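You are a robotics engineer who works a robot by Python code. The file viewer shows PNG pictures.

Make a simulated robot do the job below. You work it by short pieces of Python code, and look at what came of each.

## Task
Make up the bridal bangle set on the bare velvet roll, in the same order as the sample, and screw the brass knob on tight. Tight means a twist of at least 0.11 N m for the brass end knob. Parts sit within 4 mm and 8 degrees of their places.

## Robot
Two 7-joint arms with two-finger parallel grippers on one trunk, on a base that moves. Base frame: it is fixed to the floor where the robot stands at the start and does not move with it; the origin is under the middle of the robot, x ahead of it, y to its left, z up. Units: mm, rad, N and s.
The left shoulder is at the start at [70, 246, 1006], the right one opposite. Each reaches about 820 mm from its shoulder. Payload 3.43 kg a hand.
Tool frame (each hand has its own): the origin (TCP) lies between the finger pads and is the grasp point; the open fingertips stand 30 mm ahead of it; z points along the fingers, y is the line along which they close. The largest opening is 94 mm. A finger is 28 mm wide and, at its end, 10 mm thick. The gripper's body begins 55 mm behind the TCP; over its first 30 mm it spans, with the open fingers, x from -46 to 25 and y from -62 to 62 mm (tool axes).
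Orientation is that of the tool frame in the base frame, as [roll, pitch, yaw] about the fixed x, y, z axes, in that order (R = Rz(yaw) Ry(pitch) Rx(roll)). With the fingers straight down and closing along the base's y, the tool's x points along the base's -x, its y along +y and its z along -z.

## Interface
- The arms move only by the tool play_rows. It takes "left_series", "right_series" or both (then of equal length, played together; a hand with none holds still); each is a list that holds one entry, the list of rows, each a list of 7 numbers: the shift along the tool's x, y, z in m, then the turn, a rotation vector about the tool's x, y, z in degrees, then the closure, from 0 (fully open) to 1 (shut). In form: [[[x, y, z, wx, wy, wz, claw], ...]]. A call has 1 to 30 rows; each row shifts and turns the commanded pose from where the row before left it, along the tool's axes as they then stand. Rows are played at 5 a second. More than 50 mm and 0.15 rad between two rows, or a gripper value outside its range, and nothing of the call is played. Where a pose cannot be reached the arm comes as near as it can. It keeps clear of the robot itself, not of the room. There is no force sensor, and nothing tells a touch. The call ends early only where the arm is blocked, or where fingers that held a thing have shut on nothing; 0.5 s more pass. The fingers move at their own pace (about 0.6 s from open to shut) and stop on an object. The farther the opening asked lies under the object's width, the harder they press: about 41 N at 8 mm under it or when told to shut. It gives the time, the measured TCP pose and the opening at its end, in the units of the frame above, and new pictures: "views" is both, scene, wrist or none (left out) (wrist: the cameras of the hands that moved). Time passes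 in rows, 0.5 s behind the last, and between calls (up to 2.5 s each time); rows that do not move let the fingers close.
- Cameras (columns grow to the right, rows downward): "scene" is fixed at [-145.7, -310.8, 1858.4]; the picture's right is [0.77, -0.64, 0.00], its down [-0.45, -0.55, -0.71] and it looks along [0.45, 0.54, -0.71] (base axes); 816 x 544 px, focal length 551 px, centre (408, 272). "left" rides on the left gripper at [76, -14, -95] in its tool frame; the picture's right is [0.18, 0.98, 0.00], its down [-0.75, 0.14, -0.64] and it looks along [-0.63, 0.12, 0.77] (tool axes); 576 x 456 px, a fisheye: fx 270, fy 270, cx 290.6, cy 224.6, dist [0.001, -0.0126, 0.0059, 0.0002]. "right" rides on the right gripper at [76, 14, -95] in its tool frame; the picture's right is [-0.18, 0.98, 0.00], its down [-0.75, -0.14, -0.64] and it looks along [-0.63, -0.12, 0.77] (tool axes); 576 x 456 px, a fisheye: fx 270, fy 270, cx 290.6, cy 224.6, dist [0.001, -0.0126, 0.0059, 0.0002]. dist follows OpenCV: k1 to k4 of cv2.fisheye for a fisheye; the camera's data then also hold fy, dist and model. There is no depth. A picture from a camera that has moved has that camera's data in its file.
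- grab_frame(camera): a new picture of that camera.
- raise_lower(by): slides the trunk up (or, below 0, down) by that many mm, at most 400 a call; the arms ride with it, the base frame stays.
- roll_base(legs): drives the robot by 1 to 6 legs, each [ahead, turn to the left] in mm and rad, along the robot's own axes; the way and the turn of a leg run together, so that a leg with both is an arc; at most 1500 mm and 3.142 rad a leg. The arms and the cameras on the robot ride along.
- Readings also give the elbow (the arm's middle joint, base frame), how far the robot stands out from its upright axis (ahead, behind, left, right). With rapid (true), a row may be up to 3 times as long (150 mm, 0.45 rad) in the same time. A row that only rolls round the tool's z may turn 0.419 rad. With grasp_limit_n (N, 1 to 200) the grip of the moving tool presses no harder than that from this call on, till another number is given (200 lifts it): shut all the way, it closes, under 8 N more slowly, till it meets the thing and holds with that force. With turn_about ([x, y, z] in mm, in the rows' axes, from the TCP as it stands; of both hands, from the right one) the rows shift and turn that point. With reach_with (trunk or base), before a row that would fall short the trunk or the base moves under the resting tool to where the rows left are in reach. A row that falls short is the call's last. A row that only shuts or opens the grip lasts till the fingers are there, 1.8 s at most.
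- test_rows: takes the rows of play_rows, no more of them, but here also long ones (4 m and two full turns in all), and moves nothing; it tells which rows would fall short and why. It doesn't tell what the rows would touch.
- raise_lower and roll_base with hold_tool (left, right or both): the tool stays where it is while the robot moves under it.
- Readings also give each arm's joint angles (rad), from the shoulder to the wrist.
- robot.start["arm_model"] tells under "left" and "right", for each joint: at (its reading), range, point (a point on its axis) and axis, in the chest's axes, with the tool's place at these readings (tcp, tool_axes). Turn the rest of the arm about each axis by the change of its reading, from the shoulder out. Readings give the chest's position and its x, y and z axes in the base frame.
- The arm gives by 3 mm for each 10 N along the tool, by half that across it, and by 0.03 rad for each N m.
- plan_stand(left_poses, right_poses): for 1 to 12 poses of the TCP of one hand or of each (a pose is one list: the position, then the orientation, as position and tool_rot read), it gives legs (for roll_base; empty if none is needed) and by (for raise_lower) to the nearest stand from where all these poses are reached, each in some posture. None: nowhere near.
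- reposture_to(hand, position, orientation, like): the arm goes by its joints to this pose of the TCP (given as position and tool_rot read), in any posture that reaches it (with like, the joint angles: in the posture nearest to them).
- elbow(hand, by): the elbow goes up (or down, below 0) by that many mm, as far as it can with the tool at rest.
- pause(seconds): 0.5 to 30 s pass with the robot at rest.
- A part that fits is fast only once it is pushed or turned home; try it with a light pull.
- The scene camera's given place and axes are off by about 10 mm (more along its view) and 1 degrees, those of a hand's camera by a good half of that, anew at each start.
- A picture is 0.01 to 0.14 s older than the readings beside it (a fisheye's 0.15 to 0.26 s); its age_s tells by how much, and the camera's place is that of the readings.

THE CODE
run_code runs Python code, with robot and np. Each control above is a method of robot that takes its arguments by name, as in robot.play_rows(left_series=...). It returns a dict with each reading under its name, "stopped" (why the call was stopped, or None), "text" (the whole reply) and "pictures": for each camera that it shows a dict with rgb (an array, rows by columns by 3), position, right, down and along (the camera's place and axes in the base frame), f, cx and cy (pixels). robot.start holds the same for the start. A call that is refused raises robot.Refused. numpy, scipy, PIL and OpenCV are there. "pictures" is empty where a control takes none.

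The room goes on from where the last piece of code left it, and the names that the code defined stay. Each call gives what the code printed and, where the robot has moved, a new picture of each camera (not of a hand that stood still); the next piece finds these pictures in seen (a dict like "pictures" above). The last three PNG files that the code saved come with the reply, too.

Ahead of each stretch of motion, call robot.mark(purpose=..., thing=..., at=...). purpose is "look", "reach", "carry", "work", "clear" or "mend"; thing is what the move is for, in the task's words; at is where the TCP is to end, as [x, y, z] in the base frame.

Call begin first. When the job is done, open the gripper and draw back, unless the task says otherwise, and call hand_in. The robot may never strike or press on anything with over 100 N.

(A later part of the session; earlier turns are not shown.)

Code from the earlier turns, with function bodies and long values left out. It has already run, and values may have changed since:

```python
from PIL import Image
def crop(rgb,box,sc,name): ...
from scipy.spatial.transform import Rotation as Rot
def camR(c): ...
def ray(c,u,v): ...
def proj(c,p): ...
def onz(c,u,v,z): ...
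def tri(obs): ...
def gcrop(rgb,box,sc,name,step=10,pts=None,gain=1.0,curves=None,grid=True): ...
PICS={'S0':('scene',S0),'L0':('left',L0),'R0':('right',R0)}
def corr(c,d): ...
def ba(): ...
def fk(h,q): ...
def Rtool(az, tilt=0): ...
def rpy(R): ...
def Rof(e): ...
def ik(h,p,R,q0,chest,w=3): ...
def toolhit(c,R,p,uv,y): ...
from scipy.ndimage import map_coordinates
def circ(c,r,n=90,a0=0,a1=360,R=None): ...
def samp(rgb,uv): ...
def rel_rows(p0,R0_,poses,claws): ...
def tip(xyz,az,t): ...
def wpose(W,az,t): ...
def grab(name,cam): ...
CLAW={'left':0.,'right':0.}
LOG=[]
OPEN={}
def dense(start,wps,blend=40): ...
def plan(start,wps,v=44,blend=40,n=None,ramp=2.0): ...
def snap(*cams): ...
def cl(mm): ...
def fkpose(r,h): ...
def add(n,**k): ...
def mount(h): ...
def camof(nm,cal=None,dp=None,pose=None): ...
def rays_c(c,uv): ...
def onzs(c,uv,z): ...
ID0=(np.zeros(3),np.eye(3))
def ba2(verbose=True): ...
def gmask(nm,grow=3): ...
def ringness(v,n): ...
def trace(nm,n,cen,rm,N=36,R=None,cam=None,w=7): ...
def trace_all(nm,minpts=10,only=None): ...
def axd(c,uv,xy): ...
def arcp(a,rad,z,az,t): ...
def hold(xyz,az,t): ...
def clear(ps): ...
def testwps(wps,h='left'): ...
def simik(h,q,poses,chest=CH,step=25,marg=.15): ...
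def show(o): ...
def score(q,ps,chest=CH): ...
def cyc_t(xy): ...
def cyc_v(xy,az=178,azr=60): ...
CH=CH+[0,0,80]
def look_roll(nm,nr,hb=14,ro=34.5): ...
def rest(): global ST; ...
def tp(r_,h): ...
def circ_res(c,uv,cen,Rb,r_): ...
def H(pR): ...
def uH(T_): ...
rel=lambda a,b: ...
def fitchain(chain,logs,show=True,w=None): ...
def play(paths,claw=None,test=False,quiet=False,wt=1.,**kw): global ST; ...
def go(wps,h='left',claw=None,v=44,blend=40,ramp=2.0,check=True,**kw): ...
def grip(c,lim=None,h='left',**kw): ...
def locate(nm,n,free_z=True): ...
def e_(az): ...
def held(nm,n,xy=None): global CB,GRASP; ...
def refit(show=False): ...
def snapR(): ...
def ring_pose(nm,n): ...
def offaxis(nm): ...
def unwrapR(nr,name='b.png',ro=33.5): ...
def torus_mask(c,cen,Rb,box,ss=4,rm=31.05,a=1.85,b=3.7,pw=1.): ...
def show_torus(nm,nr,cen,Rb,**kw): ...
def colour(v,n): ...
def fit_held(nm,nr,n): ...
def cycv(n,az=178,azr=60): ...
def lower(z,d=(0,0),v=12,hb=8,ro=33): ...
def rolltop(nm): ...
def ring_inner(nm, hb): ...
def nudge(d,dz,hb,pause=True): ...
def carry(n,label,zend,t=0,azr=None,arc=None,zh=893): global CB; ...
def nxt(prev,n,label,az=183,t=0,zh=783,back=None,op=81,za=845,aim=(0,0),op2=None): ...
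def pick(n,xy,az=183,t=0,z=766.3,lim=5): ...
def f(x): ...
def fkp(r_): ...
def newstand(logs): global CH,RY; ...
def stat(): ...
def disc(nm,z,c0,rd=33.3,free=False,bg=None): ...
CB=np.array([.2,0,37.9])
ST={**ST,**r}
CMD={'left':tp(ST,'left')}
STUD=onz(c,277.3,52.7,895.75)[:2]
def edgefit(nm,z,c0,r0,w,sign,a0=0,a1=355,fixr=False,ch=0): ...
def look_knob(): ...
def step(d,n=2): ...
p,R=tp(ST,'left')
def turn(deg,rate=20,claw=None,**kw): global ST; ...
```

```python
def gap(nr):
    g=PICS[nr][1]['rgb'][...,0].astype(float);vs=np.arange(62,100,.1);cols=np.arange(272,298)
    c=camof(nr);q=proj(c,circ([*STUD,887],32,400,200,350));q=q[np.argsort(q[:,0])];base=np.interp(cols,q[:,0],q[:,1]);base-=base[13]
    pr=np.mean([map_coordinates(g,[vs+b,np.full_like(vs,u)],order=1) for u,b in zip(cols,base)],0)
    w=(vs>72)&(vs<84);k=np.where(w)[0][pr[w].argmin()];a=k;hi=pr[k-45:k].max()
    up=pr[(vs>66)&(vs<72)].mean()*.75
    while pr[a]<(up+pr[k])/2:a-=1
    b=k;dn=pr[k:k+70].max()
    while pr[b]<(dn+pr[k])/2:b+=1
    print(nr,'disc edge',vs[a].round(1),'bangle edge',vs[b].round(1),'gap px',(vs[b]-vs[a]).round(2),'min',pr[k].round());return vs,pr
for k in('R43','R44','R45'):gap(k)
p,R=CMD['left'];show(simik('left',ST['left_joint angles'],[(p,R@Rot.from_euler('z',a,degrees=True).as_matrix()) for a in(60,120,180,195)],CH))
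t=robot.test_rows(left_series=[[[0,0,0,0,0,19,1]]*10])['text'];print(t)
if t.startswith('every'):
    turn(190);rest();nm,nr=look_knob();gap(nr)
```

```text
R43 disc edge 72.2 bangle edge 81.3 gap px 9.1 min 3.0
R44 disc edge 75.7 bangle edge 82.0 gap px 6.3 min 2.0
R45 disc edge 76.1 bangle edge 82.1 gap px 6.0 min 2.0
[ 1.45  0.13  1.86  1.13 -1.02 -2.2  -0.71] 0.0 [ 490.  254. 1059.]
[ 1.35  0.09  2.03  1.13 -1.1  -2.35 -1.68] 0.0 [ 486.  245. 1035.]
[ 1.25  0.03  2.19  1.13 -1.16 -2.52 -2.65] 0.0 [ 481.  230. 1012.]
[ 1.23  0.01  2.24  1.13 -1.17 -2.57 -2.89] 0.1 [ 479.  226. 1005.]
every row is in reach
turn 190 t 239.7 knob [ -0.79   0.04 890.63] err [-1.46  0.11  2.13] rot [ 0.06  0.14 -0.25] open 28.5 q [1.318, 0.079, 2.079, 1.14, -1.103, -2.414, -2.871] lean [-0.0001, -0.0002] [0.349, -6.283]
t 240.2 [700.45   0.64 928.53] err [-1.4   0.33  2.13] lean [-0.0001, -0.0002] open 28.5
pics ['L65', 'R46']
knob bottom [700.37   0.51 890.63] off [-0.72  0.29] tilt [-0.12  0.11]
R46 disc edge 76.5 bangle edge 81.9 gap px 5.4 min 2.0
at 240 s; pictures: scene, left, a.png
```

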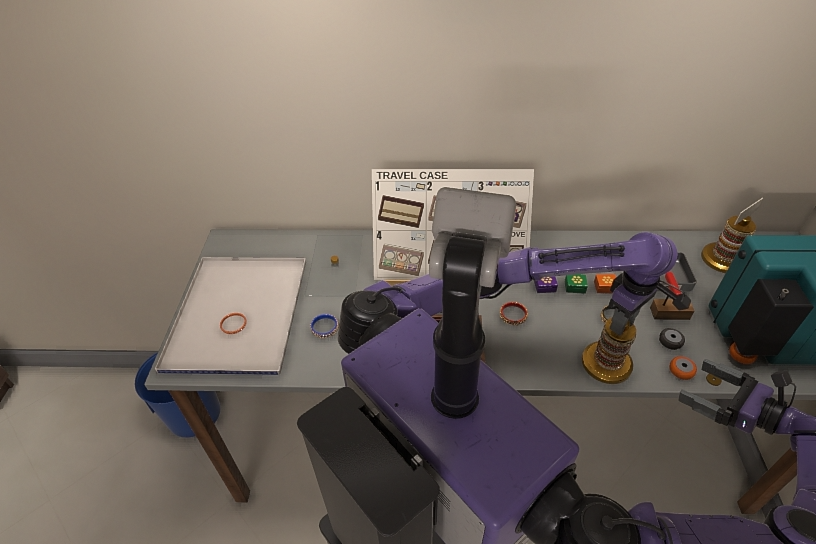

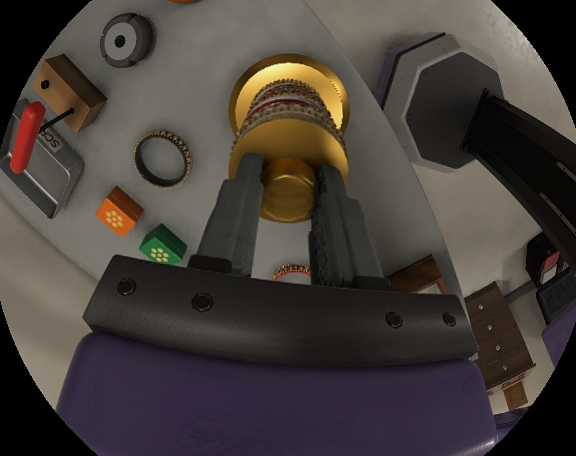

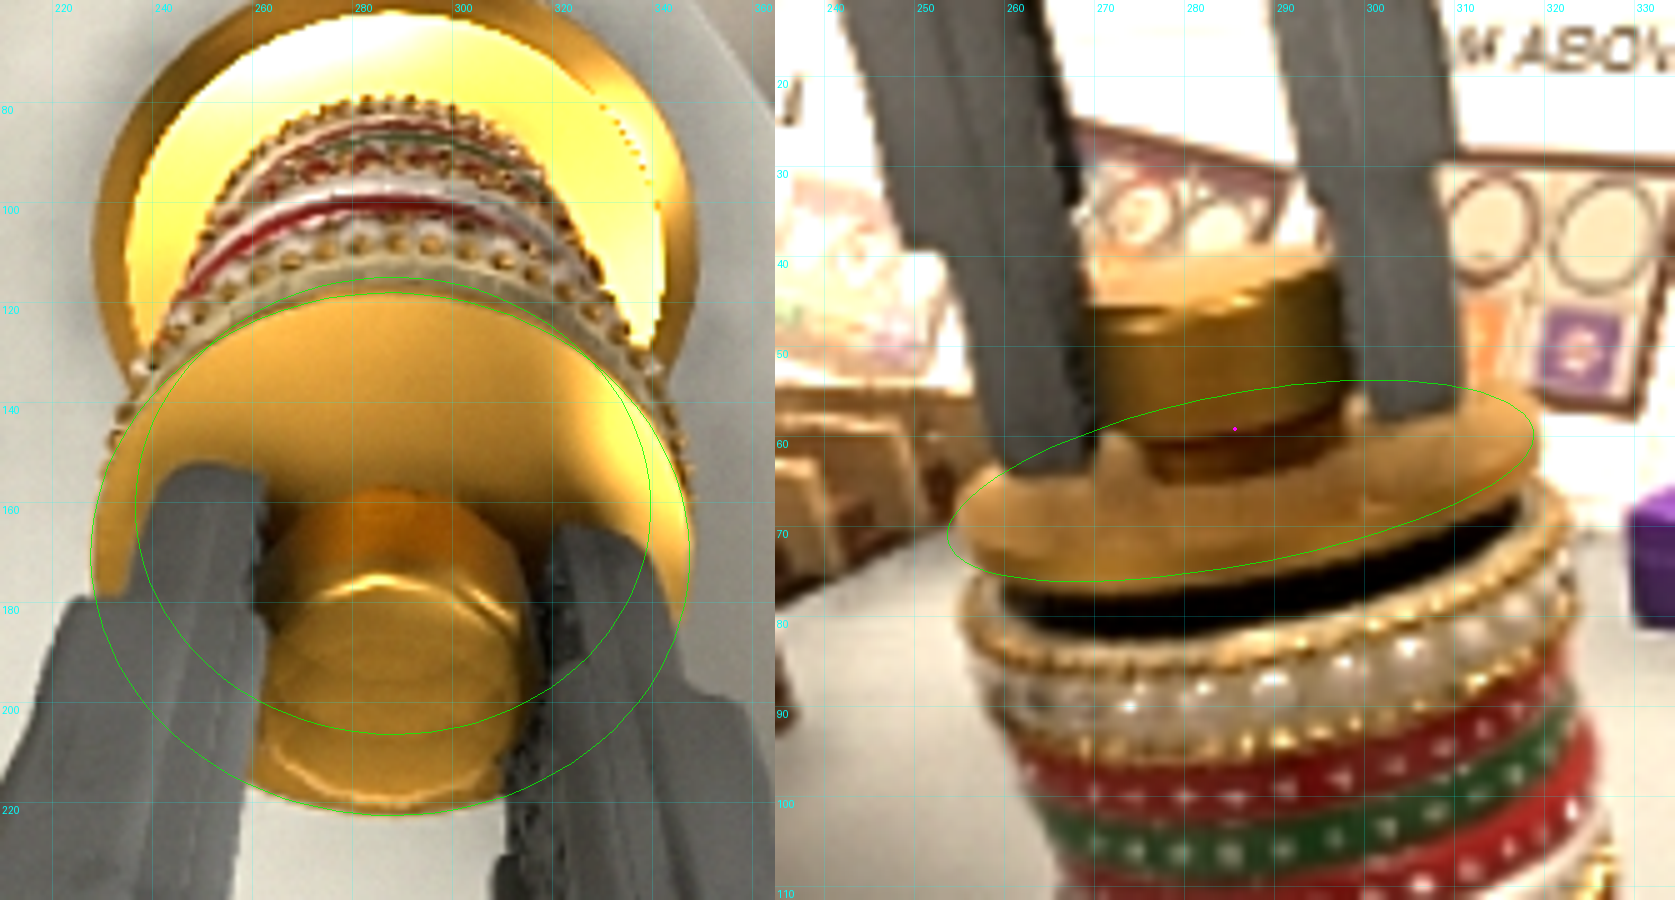

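```python
def regrip(back=330,lim=10,dz=0):
    grip(cl(42),quiet=True);assert ST['left_opening']>38
    turn(-back,rate=23.5)
    p,R=tp(ST,'left');off=(p+R@[0,0,22])[:2]-STUD;print('   free offset',off,'tip z',(p[2]-30).round(1))
    if dz or np.abs(off).max()>1.0:
        p,R=CMD['left'];d=np.r_[-.6*off if np.abs(off).max()>1.0 else [0,0],-dz];play({'left':[(p+d,R)]*2},claw={'left':[cl(38),1]},grasp_limit_n=lim)
    else:grip(1,lim)
    assert 26<ST['left_opening']<32
regrip()
turn(330,rate=21);rest();nm,nr=look_knob();gap(nr)
```

```text
turn -330 t 244.7 knob [  0.61   0.83 889.23] err [0.03 0.79 0.73] rot [0.18 0.13 0.13] open 41.6 q [1.93, 0.087, 1.091, 1.134, -0.564, -1.618, 2.435] lean [0.0002, 0.0001] [6.109, -1.047]
   free offset [0.74 0.95] tip z 897.1
left 1 rows t 246.0 p [701.33   1.23 927.08] err [-0.51  0.92  0.68] rot [ 0.05 -0.11  0.1 ] open 28.8 q [1.934, 0.091, 1.089, 1.143, -0.567, -1.609, 2.433] trunk 174.0 lean [0.0001, -0.0002]
turn 330 t 249.9 knob [ -0.04   0.45 888.46] err [-0.75  0.54 -0.04] rot [ 0.02  0.09 -0.22] open 28.8 q [1.307, 0.075, 2.094, 1.138, -1.114, -2.424, -2.869] lean [-0.0005, -0.0003] [0.349, -6.283]
t 250.4 [700.84   0.72 926.17] err [-1.01  0.41 -0.23] lean [-0.0005, -0.0003] open 28.7
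pics ['L66', 'R47']
knob bottom [700.76   0.51 888.27] off [-0.33  0.29] tilt [-0.13 -0.01]
R47 disc edge 77.6 bangle edge 82.2 gap px 4.6 min 2.0
at 250 s; pictures: scene, a.png
```

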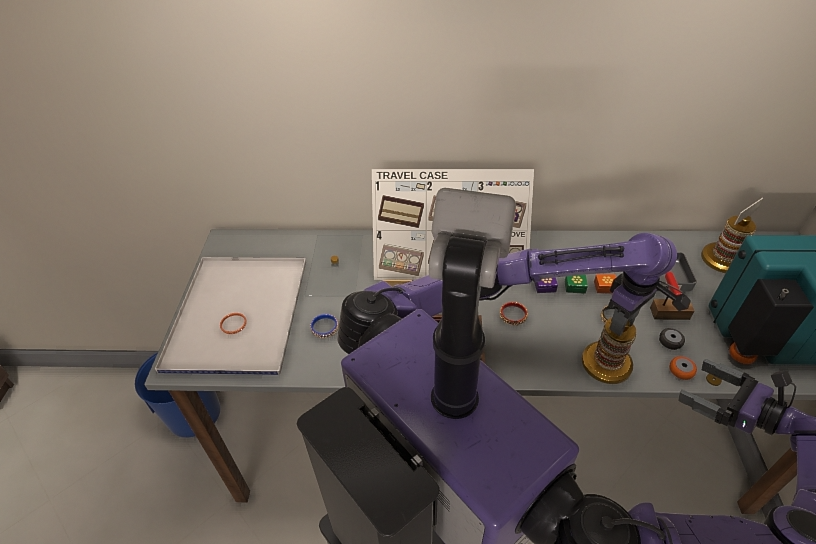

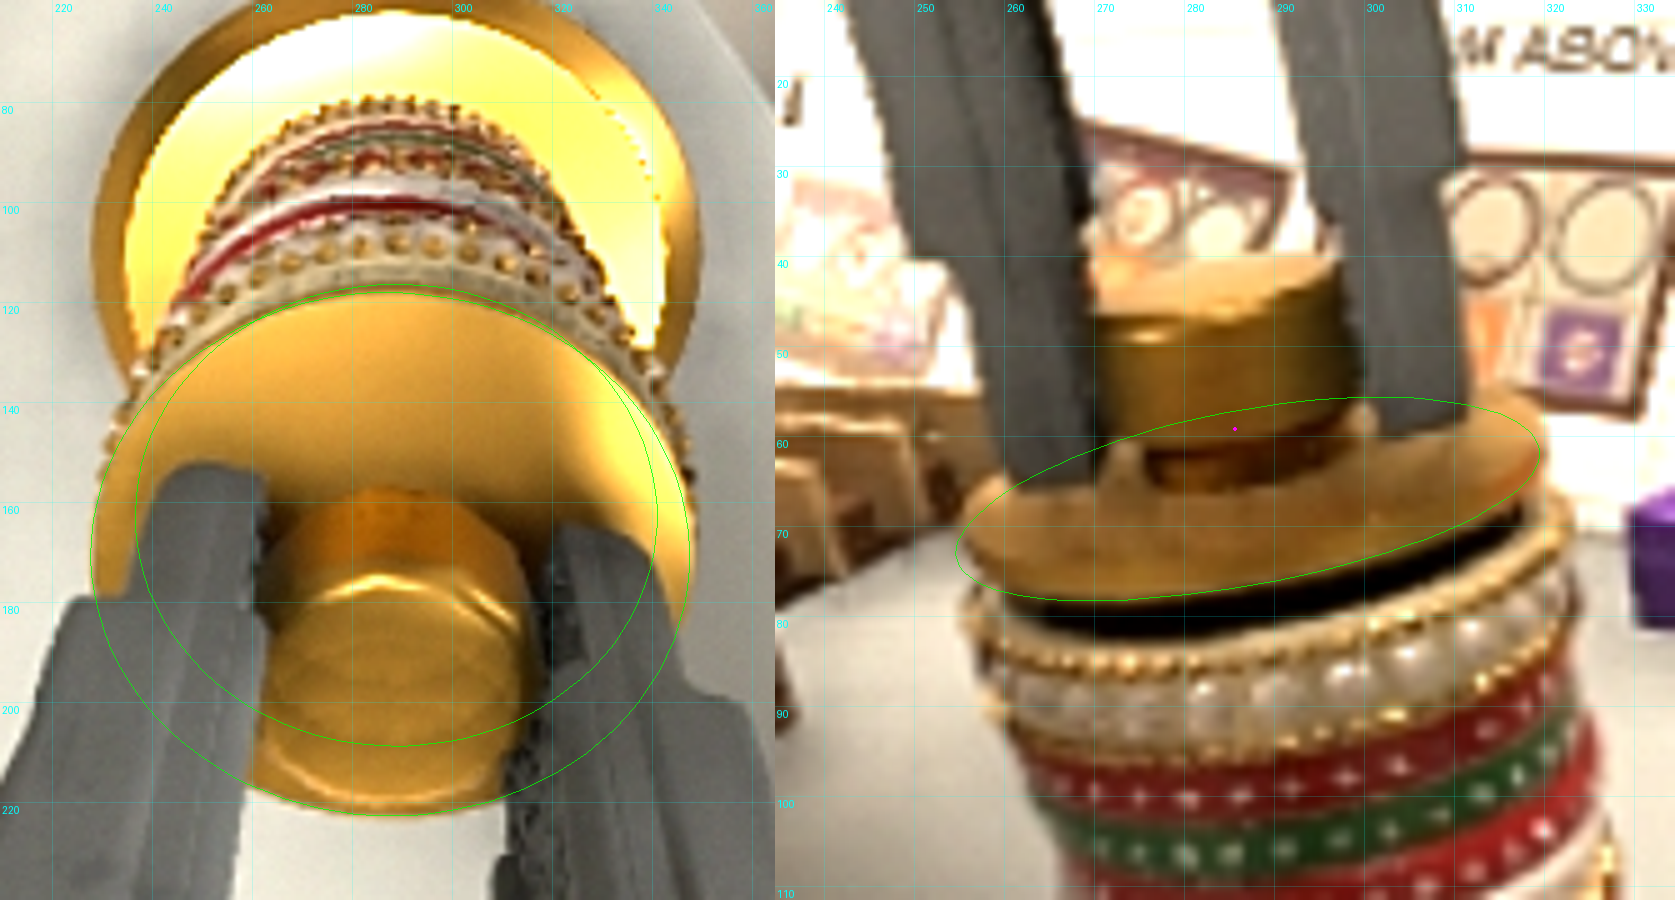

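```python
regrip(dz=.9)
turn(330,rate=21);rest();nm,nr=look_knob();gap(nr)
```

```text
turn -330 t 254.9 knob [  0.19  -0.99 888.17] err [-0.39 -0.99 -0.33] rot [0.12 0.15 0.09] open 41.6 q [1.934, 0.077, 1.08, 1.127, -0.553, -1.611, 2.428] lean [0.0001, -0.0002] [6.109, -1.047]
   free offset [ 0.33 -0.85] tip z 896.1
left 2 rows t 256.4 p [700.57  -0.3  925.55] err [-1.28 -0.61  0.05] rot [-0.04 -0.19  0.12] open 28.9 q [1.937, 0.086, 1.079, 1.145, -0.564, -1.595, 2.428] trunk 174.0 lean [-0.0001, 0.0]
turn 330 t 260.3 knob [ -0.57  -0.78 887.95] err [-1.23 -0.76  0.35] rot [ 0.15  0.16 -0.04] open 28.9 q [1.309, 0.073, 2.087, 1.136, -1.114, -2.419, -2.869] lean [-0.0001, -0.0005] [0.349, -6.283]
t 260.8 [700.73  -0.49 926.23] err [-1.12 -0.8   0.73] lean [-0.0001, -0.0005] open 28.9
pics ['L67', 'R48']
knob bottom [700.62  -0.63 888.33] off [-0.46 -0.85] tilt [-0.16  0.09]
R48 disc edge 78.3 bangle edge 81.8 gap px 3.5 min 3.0
at 261 s; pictures: scene, a.png
```

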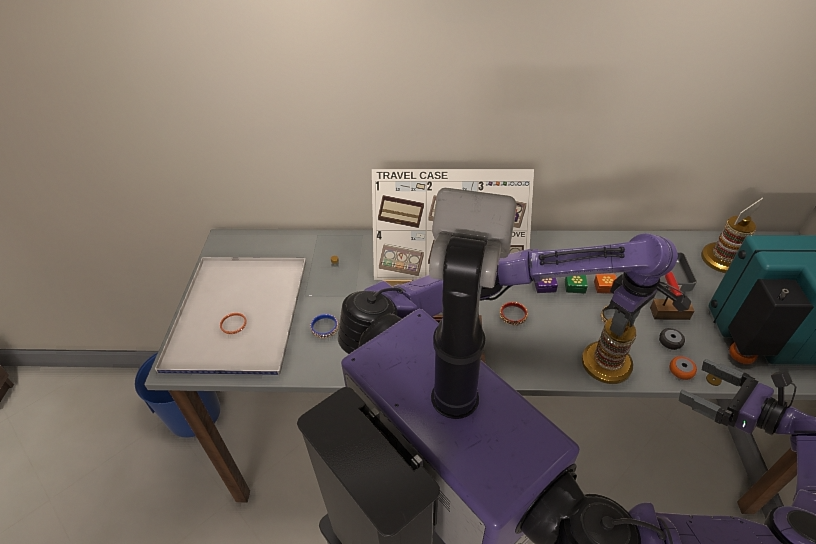

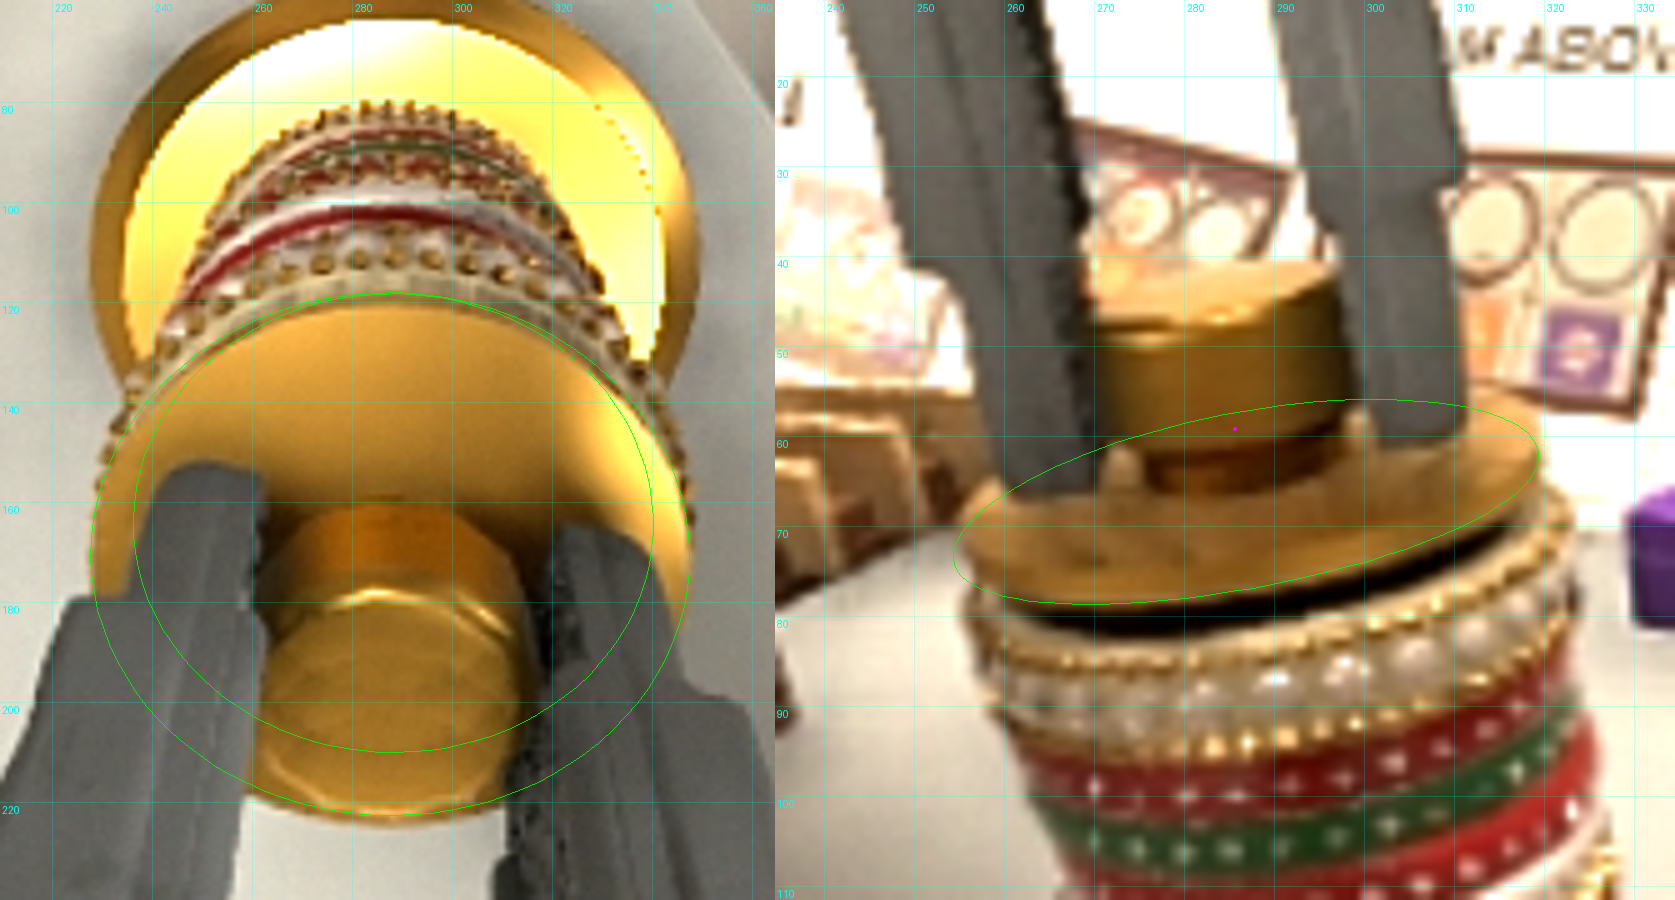

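```python
regrip(dz=.9)
turn(330,rate=20);rest();nm,nr=look_knob();gap(nr)
```

```text
turn -330 t 265.2 knob [ -0.05  -1.17 888.43] err [-0.66 -1.1   0.83] rot [0.02 0.09 0.2 ] open 41.7 q [1.925, 0.087, 1.1, 1.134, -0.571, -1.618, 2.44] lean [0.0002, 0.0] [6.109, -1.047]
   free offset [ 0.07 -1.  ] tip z 896.3
left 2 rows t 266.4 p [700.73   0.03 925.45] err [-1.08 -0.88  0.85] rot [0.05 0.16 0.21] open 28.8 q [1.925, 0.089, 1.098, 1.138, -0.571, -1.616, 2.44] trunk 174.0 lean [0.0, 0.0]
turn 330 t 270.5 knob [ -0.66   0.18 885.59] err [-1.28 -0.35 -1.11] rot [0.06 0.15 0.05] open 28.8 q [1.299, 0.075, 2.094, 1.141, -1.122, -2.421, -2.868] lean [0.0001, -0.0004] [0.349, -6.283]
t 271.0 [700.57   0.34 923.84] err [-1.23 -0.57 -0.76] lean [0.0003, -0.0002] open 28.8
pics ['L68', 'R49']
knob bottom [700.49   0.15 885.94] off [-0.6  -0.07] tilt [-0.13  0.02]
R49 disc edge 79.1 bangle edge 81.8 gap px 2.7 min 9.0
at 271 s; pictures: scene, a.png
```

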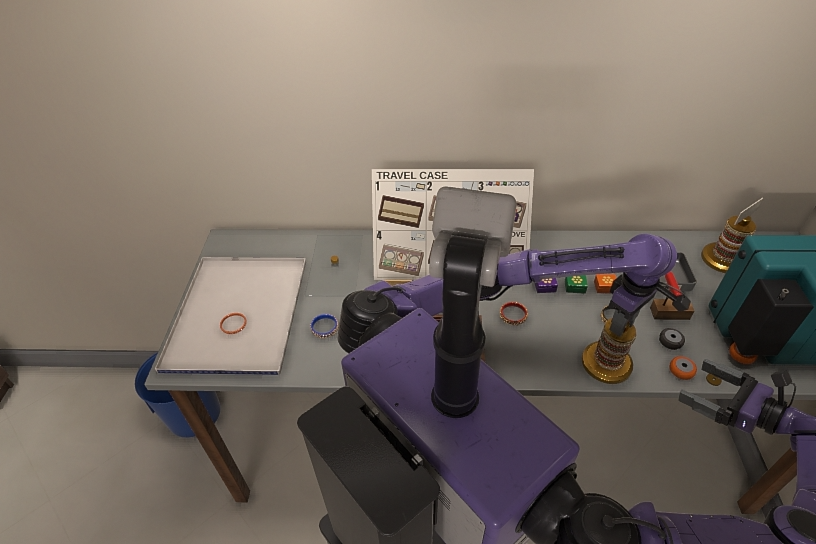

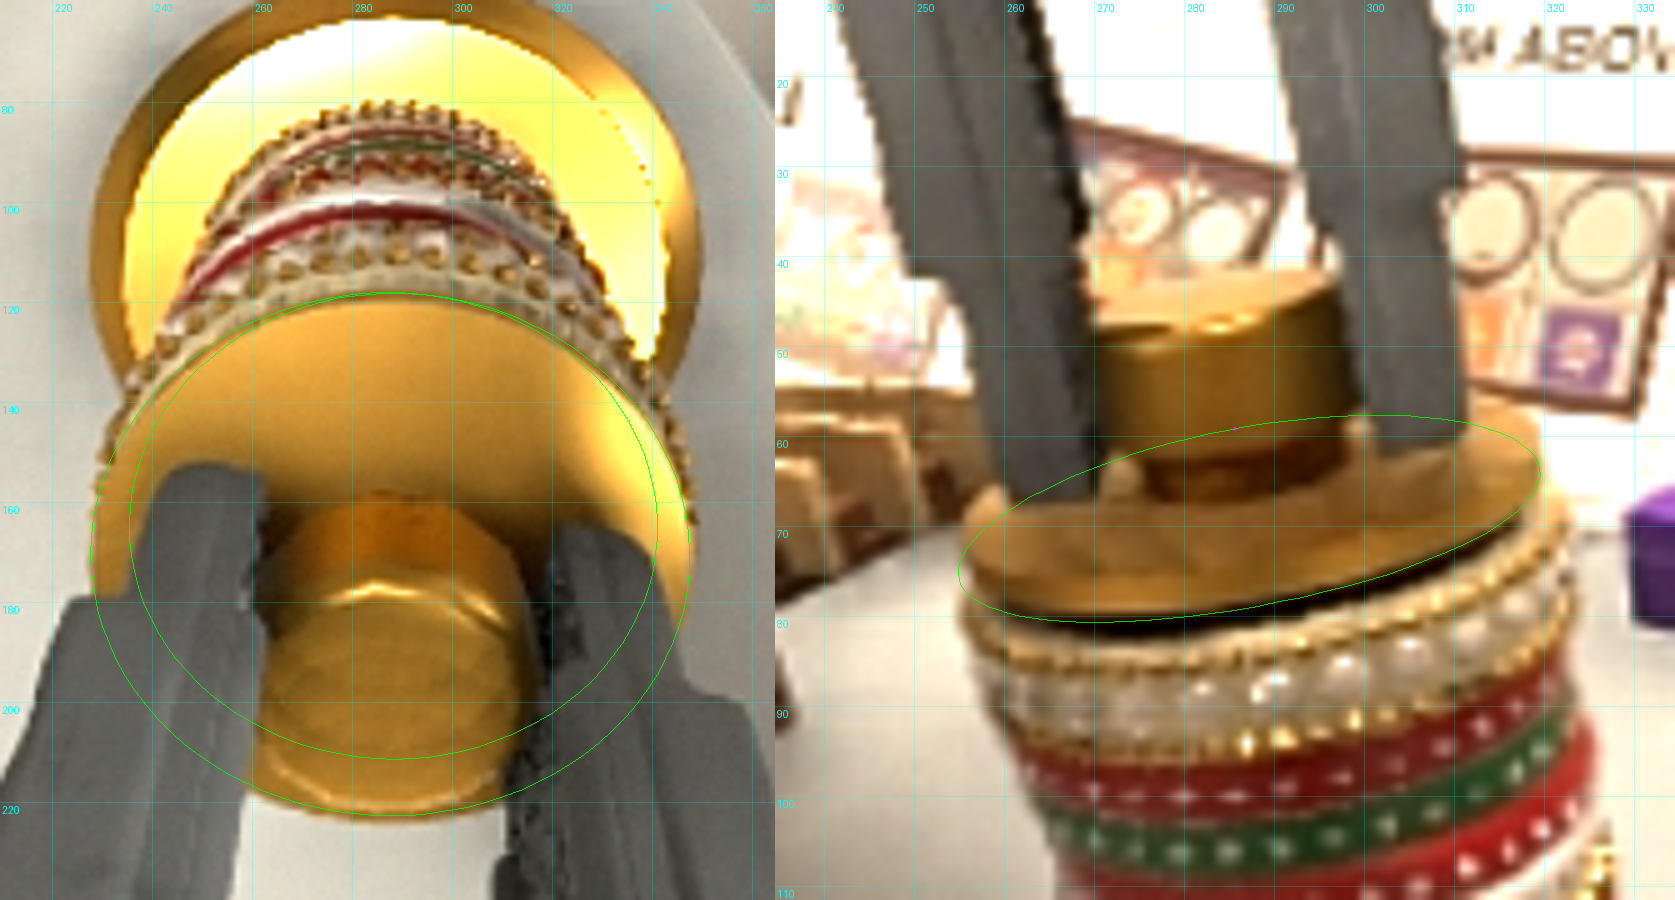

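```python
def phase(nm):
    cam=camof(nm,pose=ID0);rgb=cam['rgb'];out=[];A=np.arange(-62,42,2.);rs=np.linspace(12.8,18,53)
    for a in A:
        q=np.stack([rs*np.cos(np.radians(a)),rs*np.sin(np.radians(a)),0*rs+29.3],1);y=samp(rgb,proj(cam,q))[:,0];g=(y[:-6]-y[6:]);g=np.clip(g-.5*g.max(),0,None);out.append((g*rs[3:-3]).sum()/(g.sum()+1e-9))
    out=np.array(out);a=np.radians(A);X=np.stack([1+0*a,a,a*a,a**3,np.cos(12*a),np.sin(12*a)],1);co=np.linalg.lstsq(X,out,rcond=None)[0]
    print(nm,'corner at',round(np.degrees(np.arctan2(co[5],co[4]))/12%30,1),'amp',np.hypot(co[4],co[5]).round(2),'res',(out-X@co).std().round(2),'open',OPEN[nm])
def heads(ks):
    ims=[gcrop(PICS[k][1]['rgb'],(252,148,324,228),5.5,'b.png',gain=2.3,grid=False) for k in ks];o=Image.new('RGB',(sum(i.width for i in ims),ims[0].height))
    for i,im in enumerate(ims):o.paste(im,(i*im.width,0))
    o.save('b.png')
for k in range(59,69):phase('L%d'%k)
regrip(dz=.5)
turn(105,rate=18);rest();nm,nr=look_knob();gap(nr);phase(nm);heads(['L66','L67','L68',nm])
```

```text
L59 corner at 18.7 amp 0.14 res 0.07 open 28.8
L60 corner at 18.6 amp 0.18 res 0.09 open 28.8
L61 corner at 18.2 amp 0.16 res 0.09 open 28.8
L62 corner at 18.6 amp 0.18 res 0.08 open 28.8
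L63 corner at 18.2 amp 0.15 res 0.09 open 28.8
L64 corner at 15.6 amp 0.17 res 0.07 open 28.5
L65 corner at 14.2 amp 0.17 res 0.16 open 28.5
L66 corner at 13.8 amp 0.18 res 0.18 open 28.7
L67 corner at 7.6 amp 0.09 res 0.15 open 28.9
L68 corner at 14.6 amp 0.15 res 0.08 open 28.8
turn -330 t 275.4 knob [  0.63   0.02 887.15] err [-0.14 -0.39  0.45] rot [-0.16 -0.22  0.39] open 41.7 q [1.936, 0.087, 1.079, 1.143, -0.565, -1.593, 2.429] lean [0.0002, 0.0] [6.109, -1.047]
   free offset [0.67 0.24] tip z 895.0
left 2 rows t 276.8 p [701.86   1.61 925.3 ] err [0.05 0.7  1.2 ] rot [-0.04 -0.14  0.26] open 28.9 q [1.922, 0.096, 1.103, 1.143, -0.585, -1.613, 2.442] trunk 174.0 lean [0.0001, 0.0]
turn 105 t 278.8 knob [  0.39  -1.82 886.96] err [-0.21 -2.49  0.76] rot [-0.24 -0.03 -0.02] open 28.9 q [1.709, 0.155, 1.442, 1.138, -0.813, -1.85, 0.773] lean [0.0001, -0.0008] [4.189, -2.793]
t 279.3 [701.59  -1.58 924.86] err [-0.21 -2.49  0.76] lean [0.0001, -0.0008] open 28.8
pics ['L69', 'R50']
knob bottom [701.47  -1.6  886.96] off [ 0.39 -1.82] tilt [ 0.03 -0.24]
R50 disc edge 79.2 bangle edge 81.6 gap px 2.4 min 16.0
L69 corner at 13.7 amp 0.12 res 0.07 open 28.8
at 279 s; pictures: scene, left, a.png, b.png
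```

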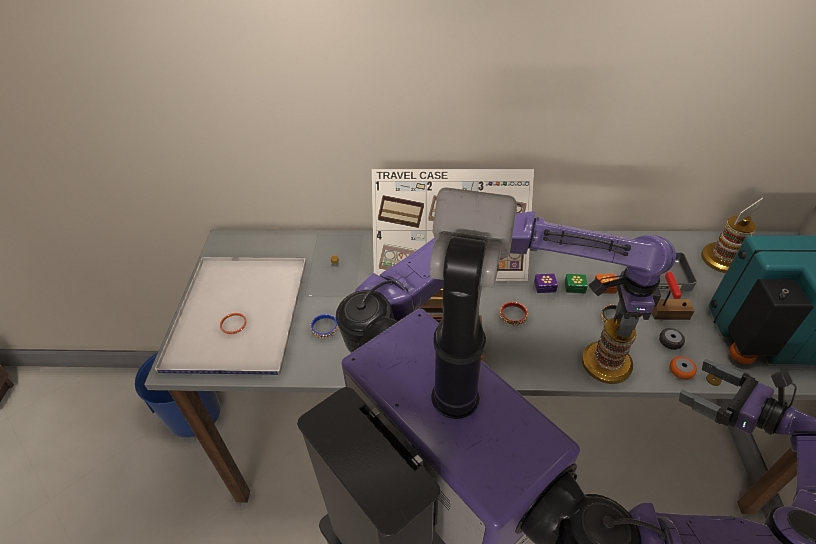

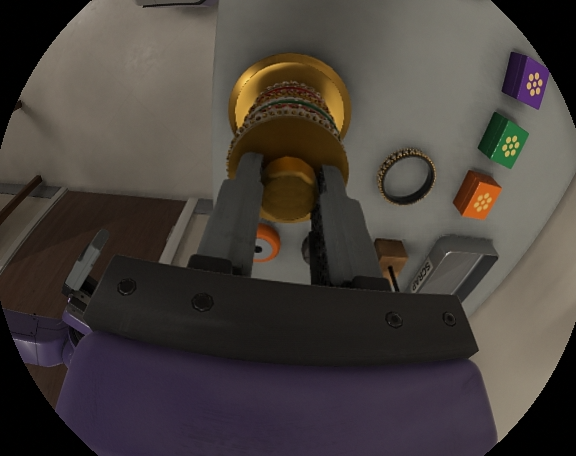

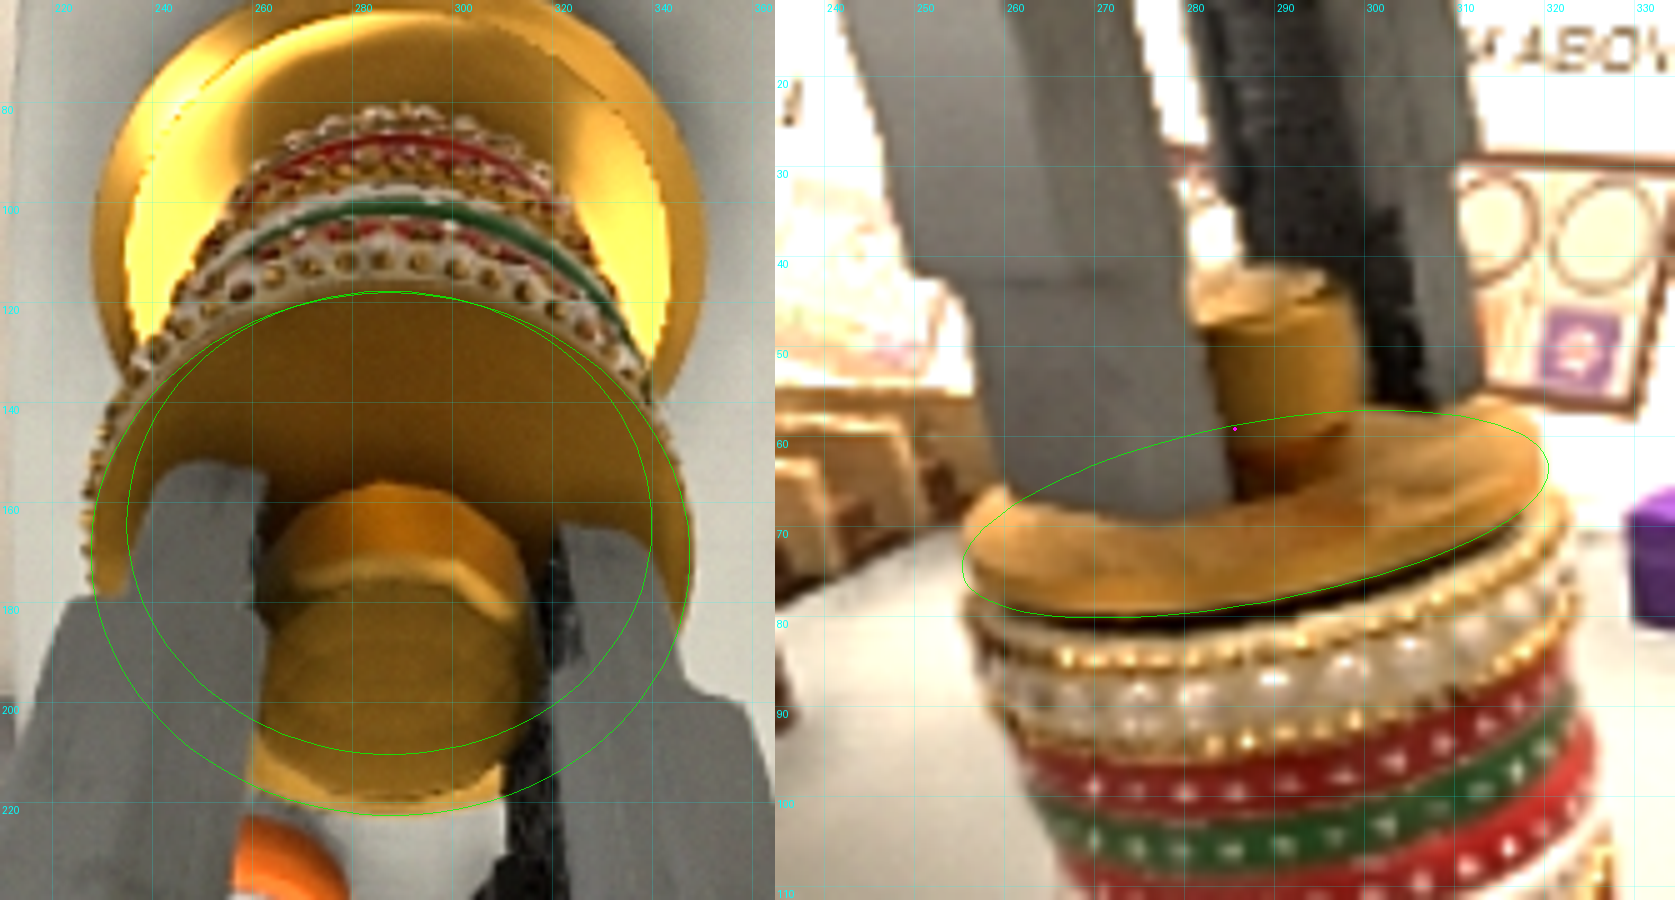

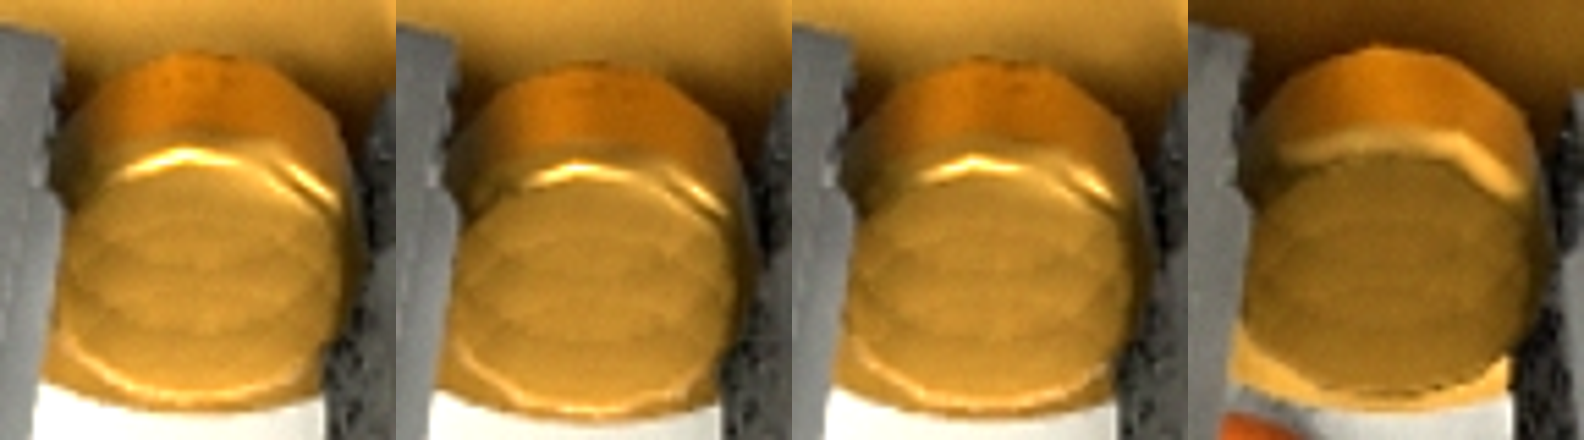

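```python
import inspect
robot.mark(purpose='work',thing='screw the brass knob on tight',at=[701.5,-1,925])
turn(110,rate=18);rest();nm,nr=look_knob();gap(nr);phase(nm)
```

```text
turn 110 t 281.4 knob [  1.17   1.13 887.21] err [0.3  0.27 1.01] rot [0.12 0.04 0.55] open 29.5 q [1.494, 0.147, 1.784, 1.134, -0.99, -2.135, -0.988] lean [0.0, 0.0] [2.269, -4.712]
t 281.9 [701.78   0.55 925.14] err [-0.03 -0.36  1.04] lean [0.0001, 0.0001] open 29.5
pics ['L70', 'R51']
knob bottom [701.93   0.73 887.24] off [0.85 0.51] tilt [-0.03  0.14]
R51 disc edge 79.3 bangle edge 81.9 gap px 2.6 min 13.0
L70 corner at 0.5 amp 2.5 res 3.78 open 29.5
at 282 s; pictures: scene, left, a.png
```

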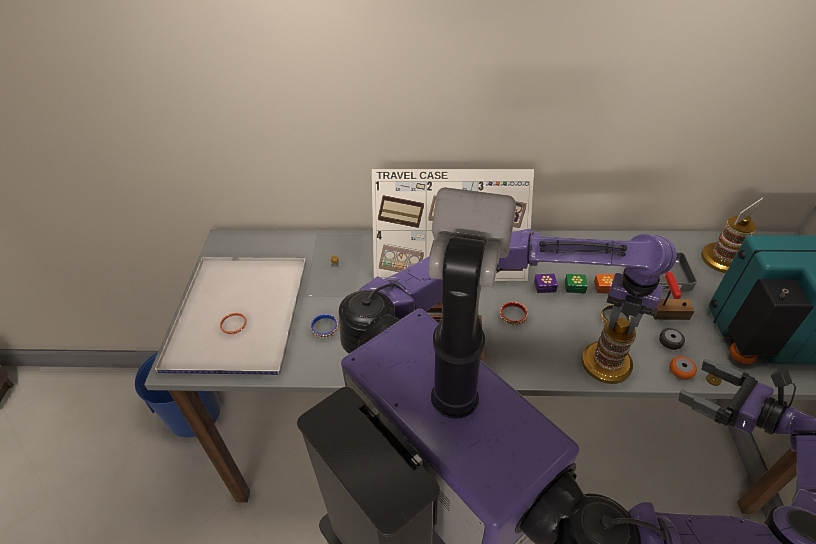

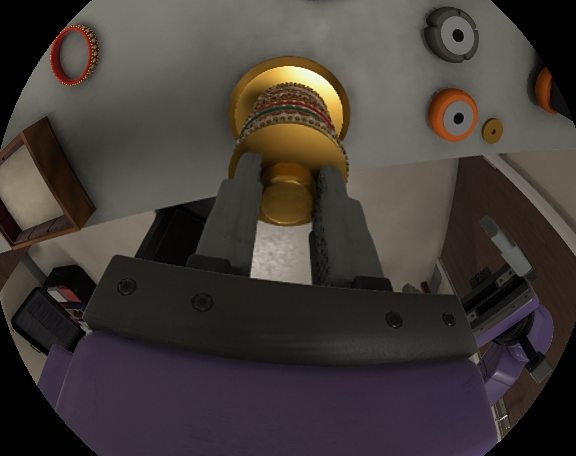

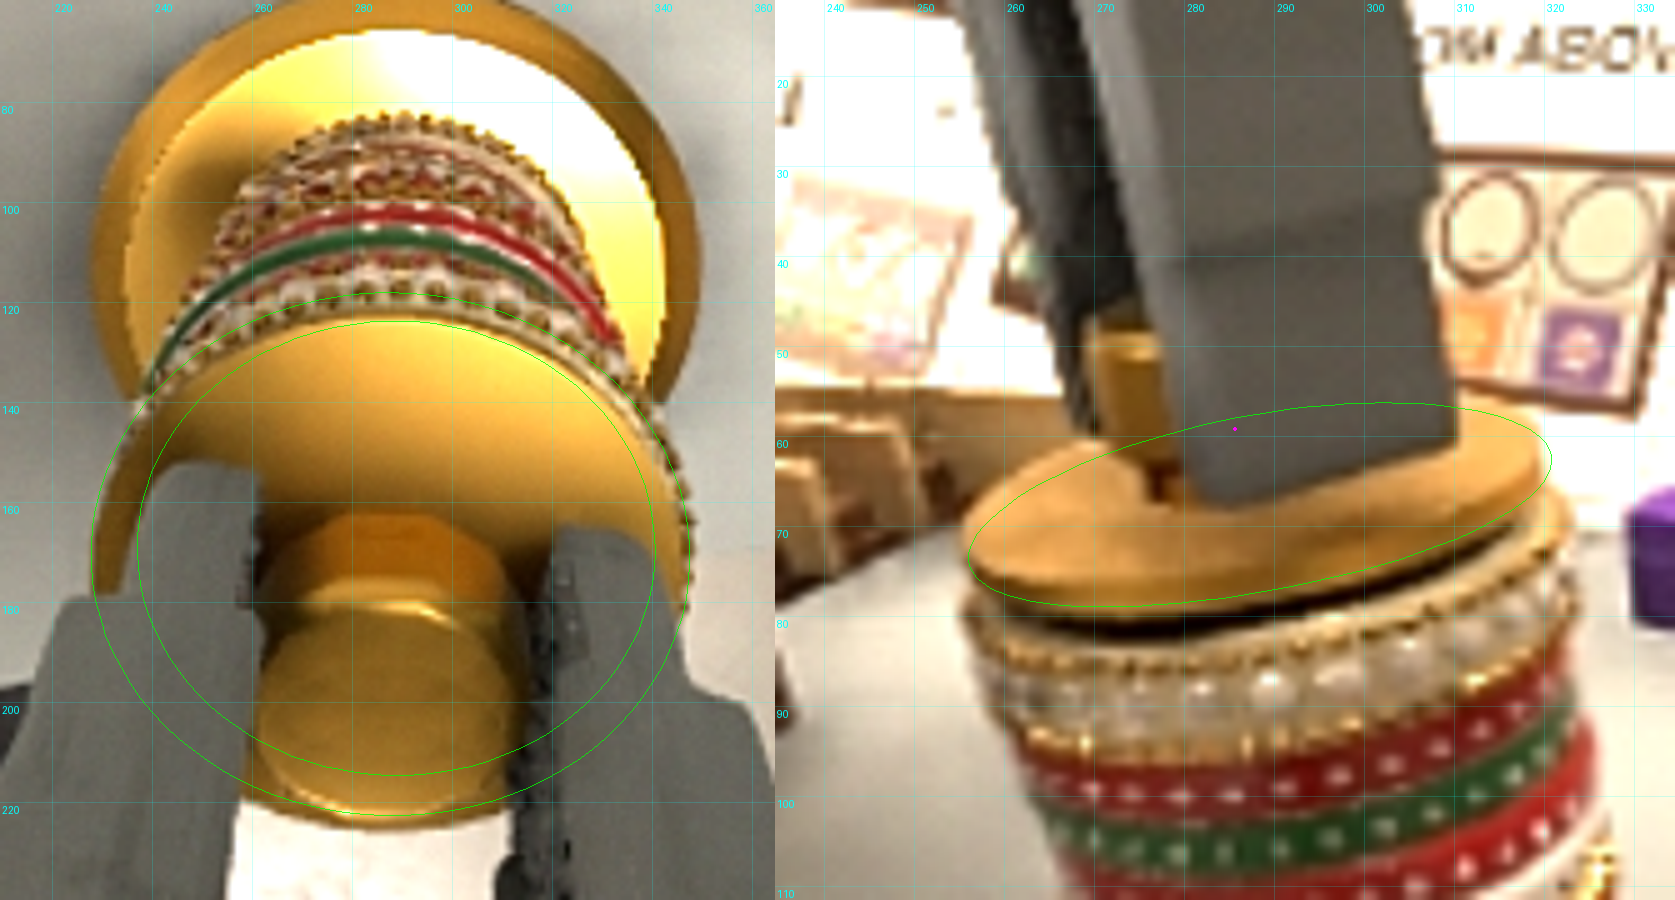

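```python
print([k for k in PICS if k.startswith('R')][-6:])
ims=[]
for n in ['R48','R49','R50','R51']:
    rgb=PICS[n][1]['rgb']
    ims.append(Image.fromarray(np.clip(rgb[40:200,235:365].astype(float)*1.6,0,255).astype(np.uint8)).resize((130*6,160*6),Image.BICUBIC))
im=Image.new('RGB',(780*2,960*2))
for i,a in enumerate(ims): im.paste(a,((i%2)*780,(i//2)*960))
im.save('a.png')
heads(['L67','L68','L69','L70'])
```

```text
['R46', 'R47', 'R48', 'R49', 'R50', 'R51']
at 282 s; pictures: a.png, b.png
```

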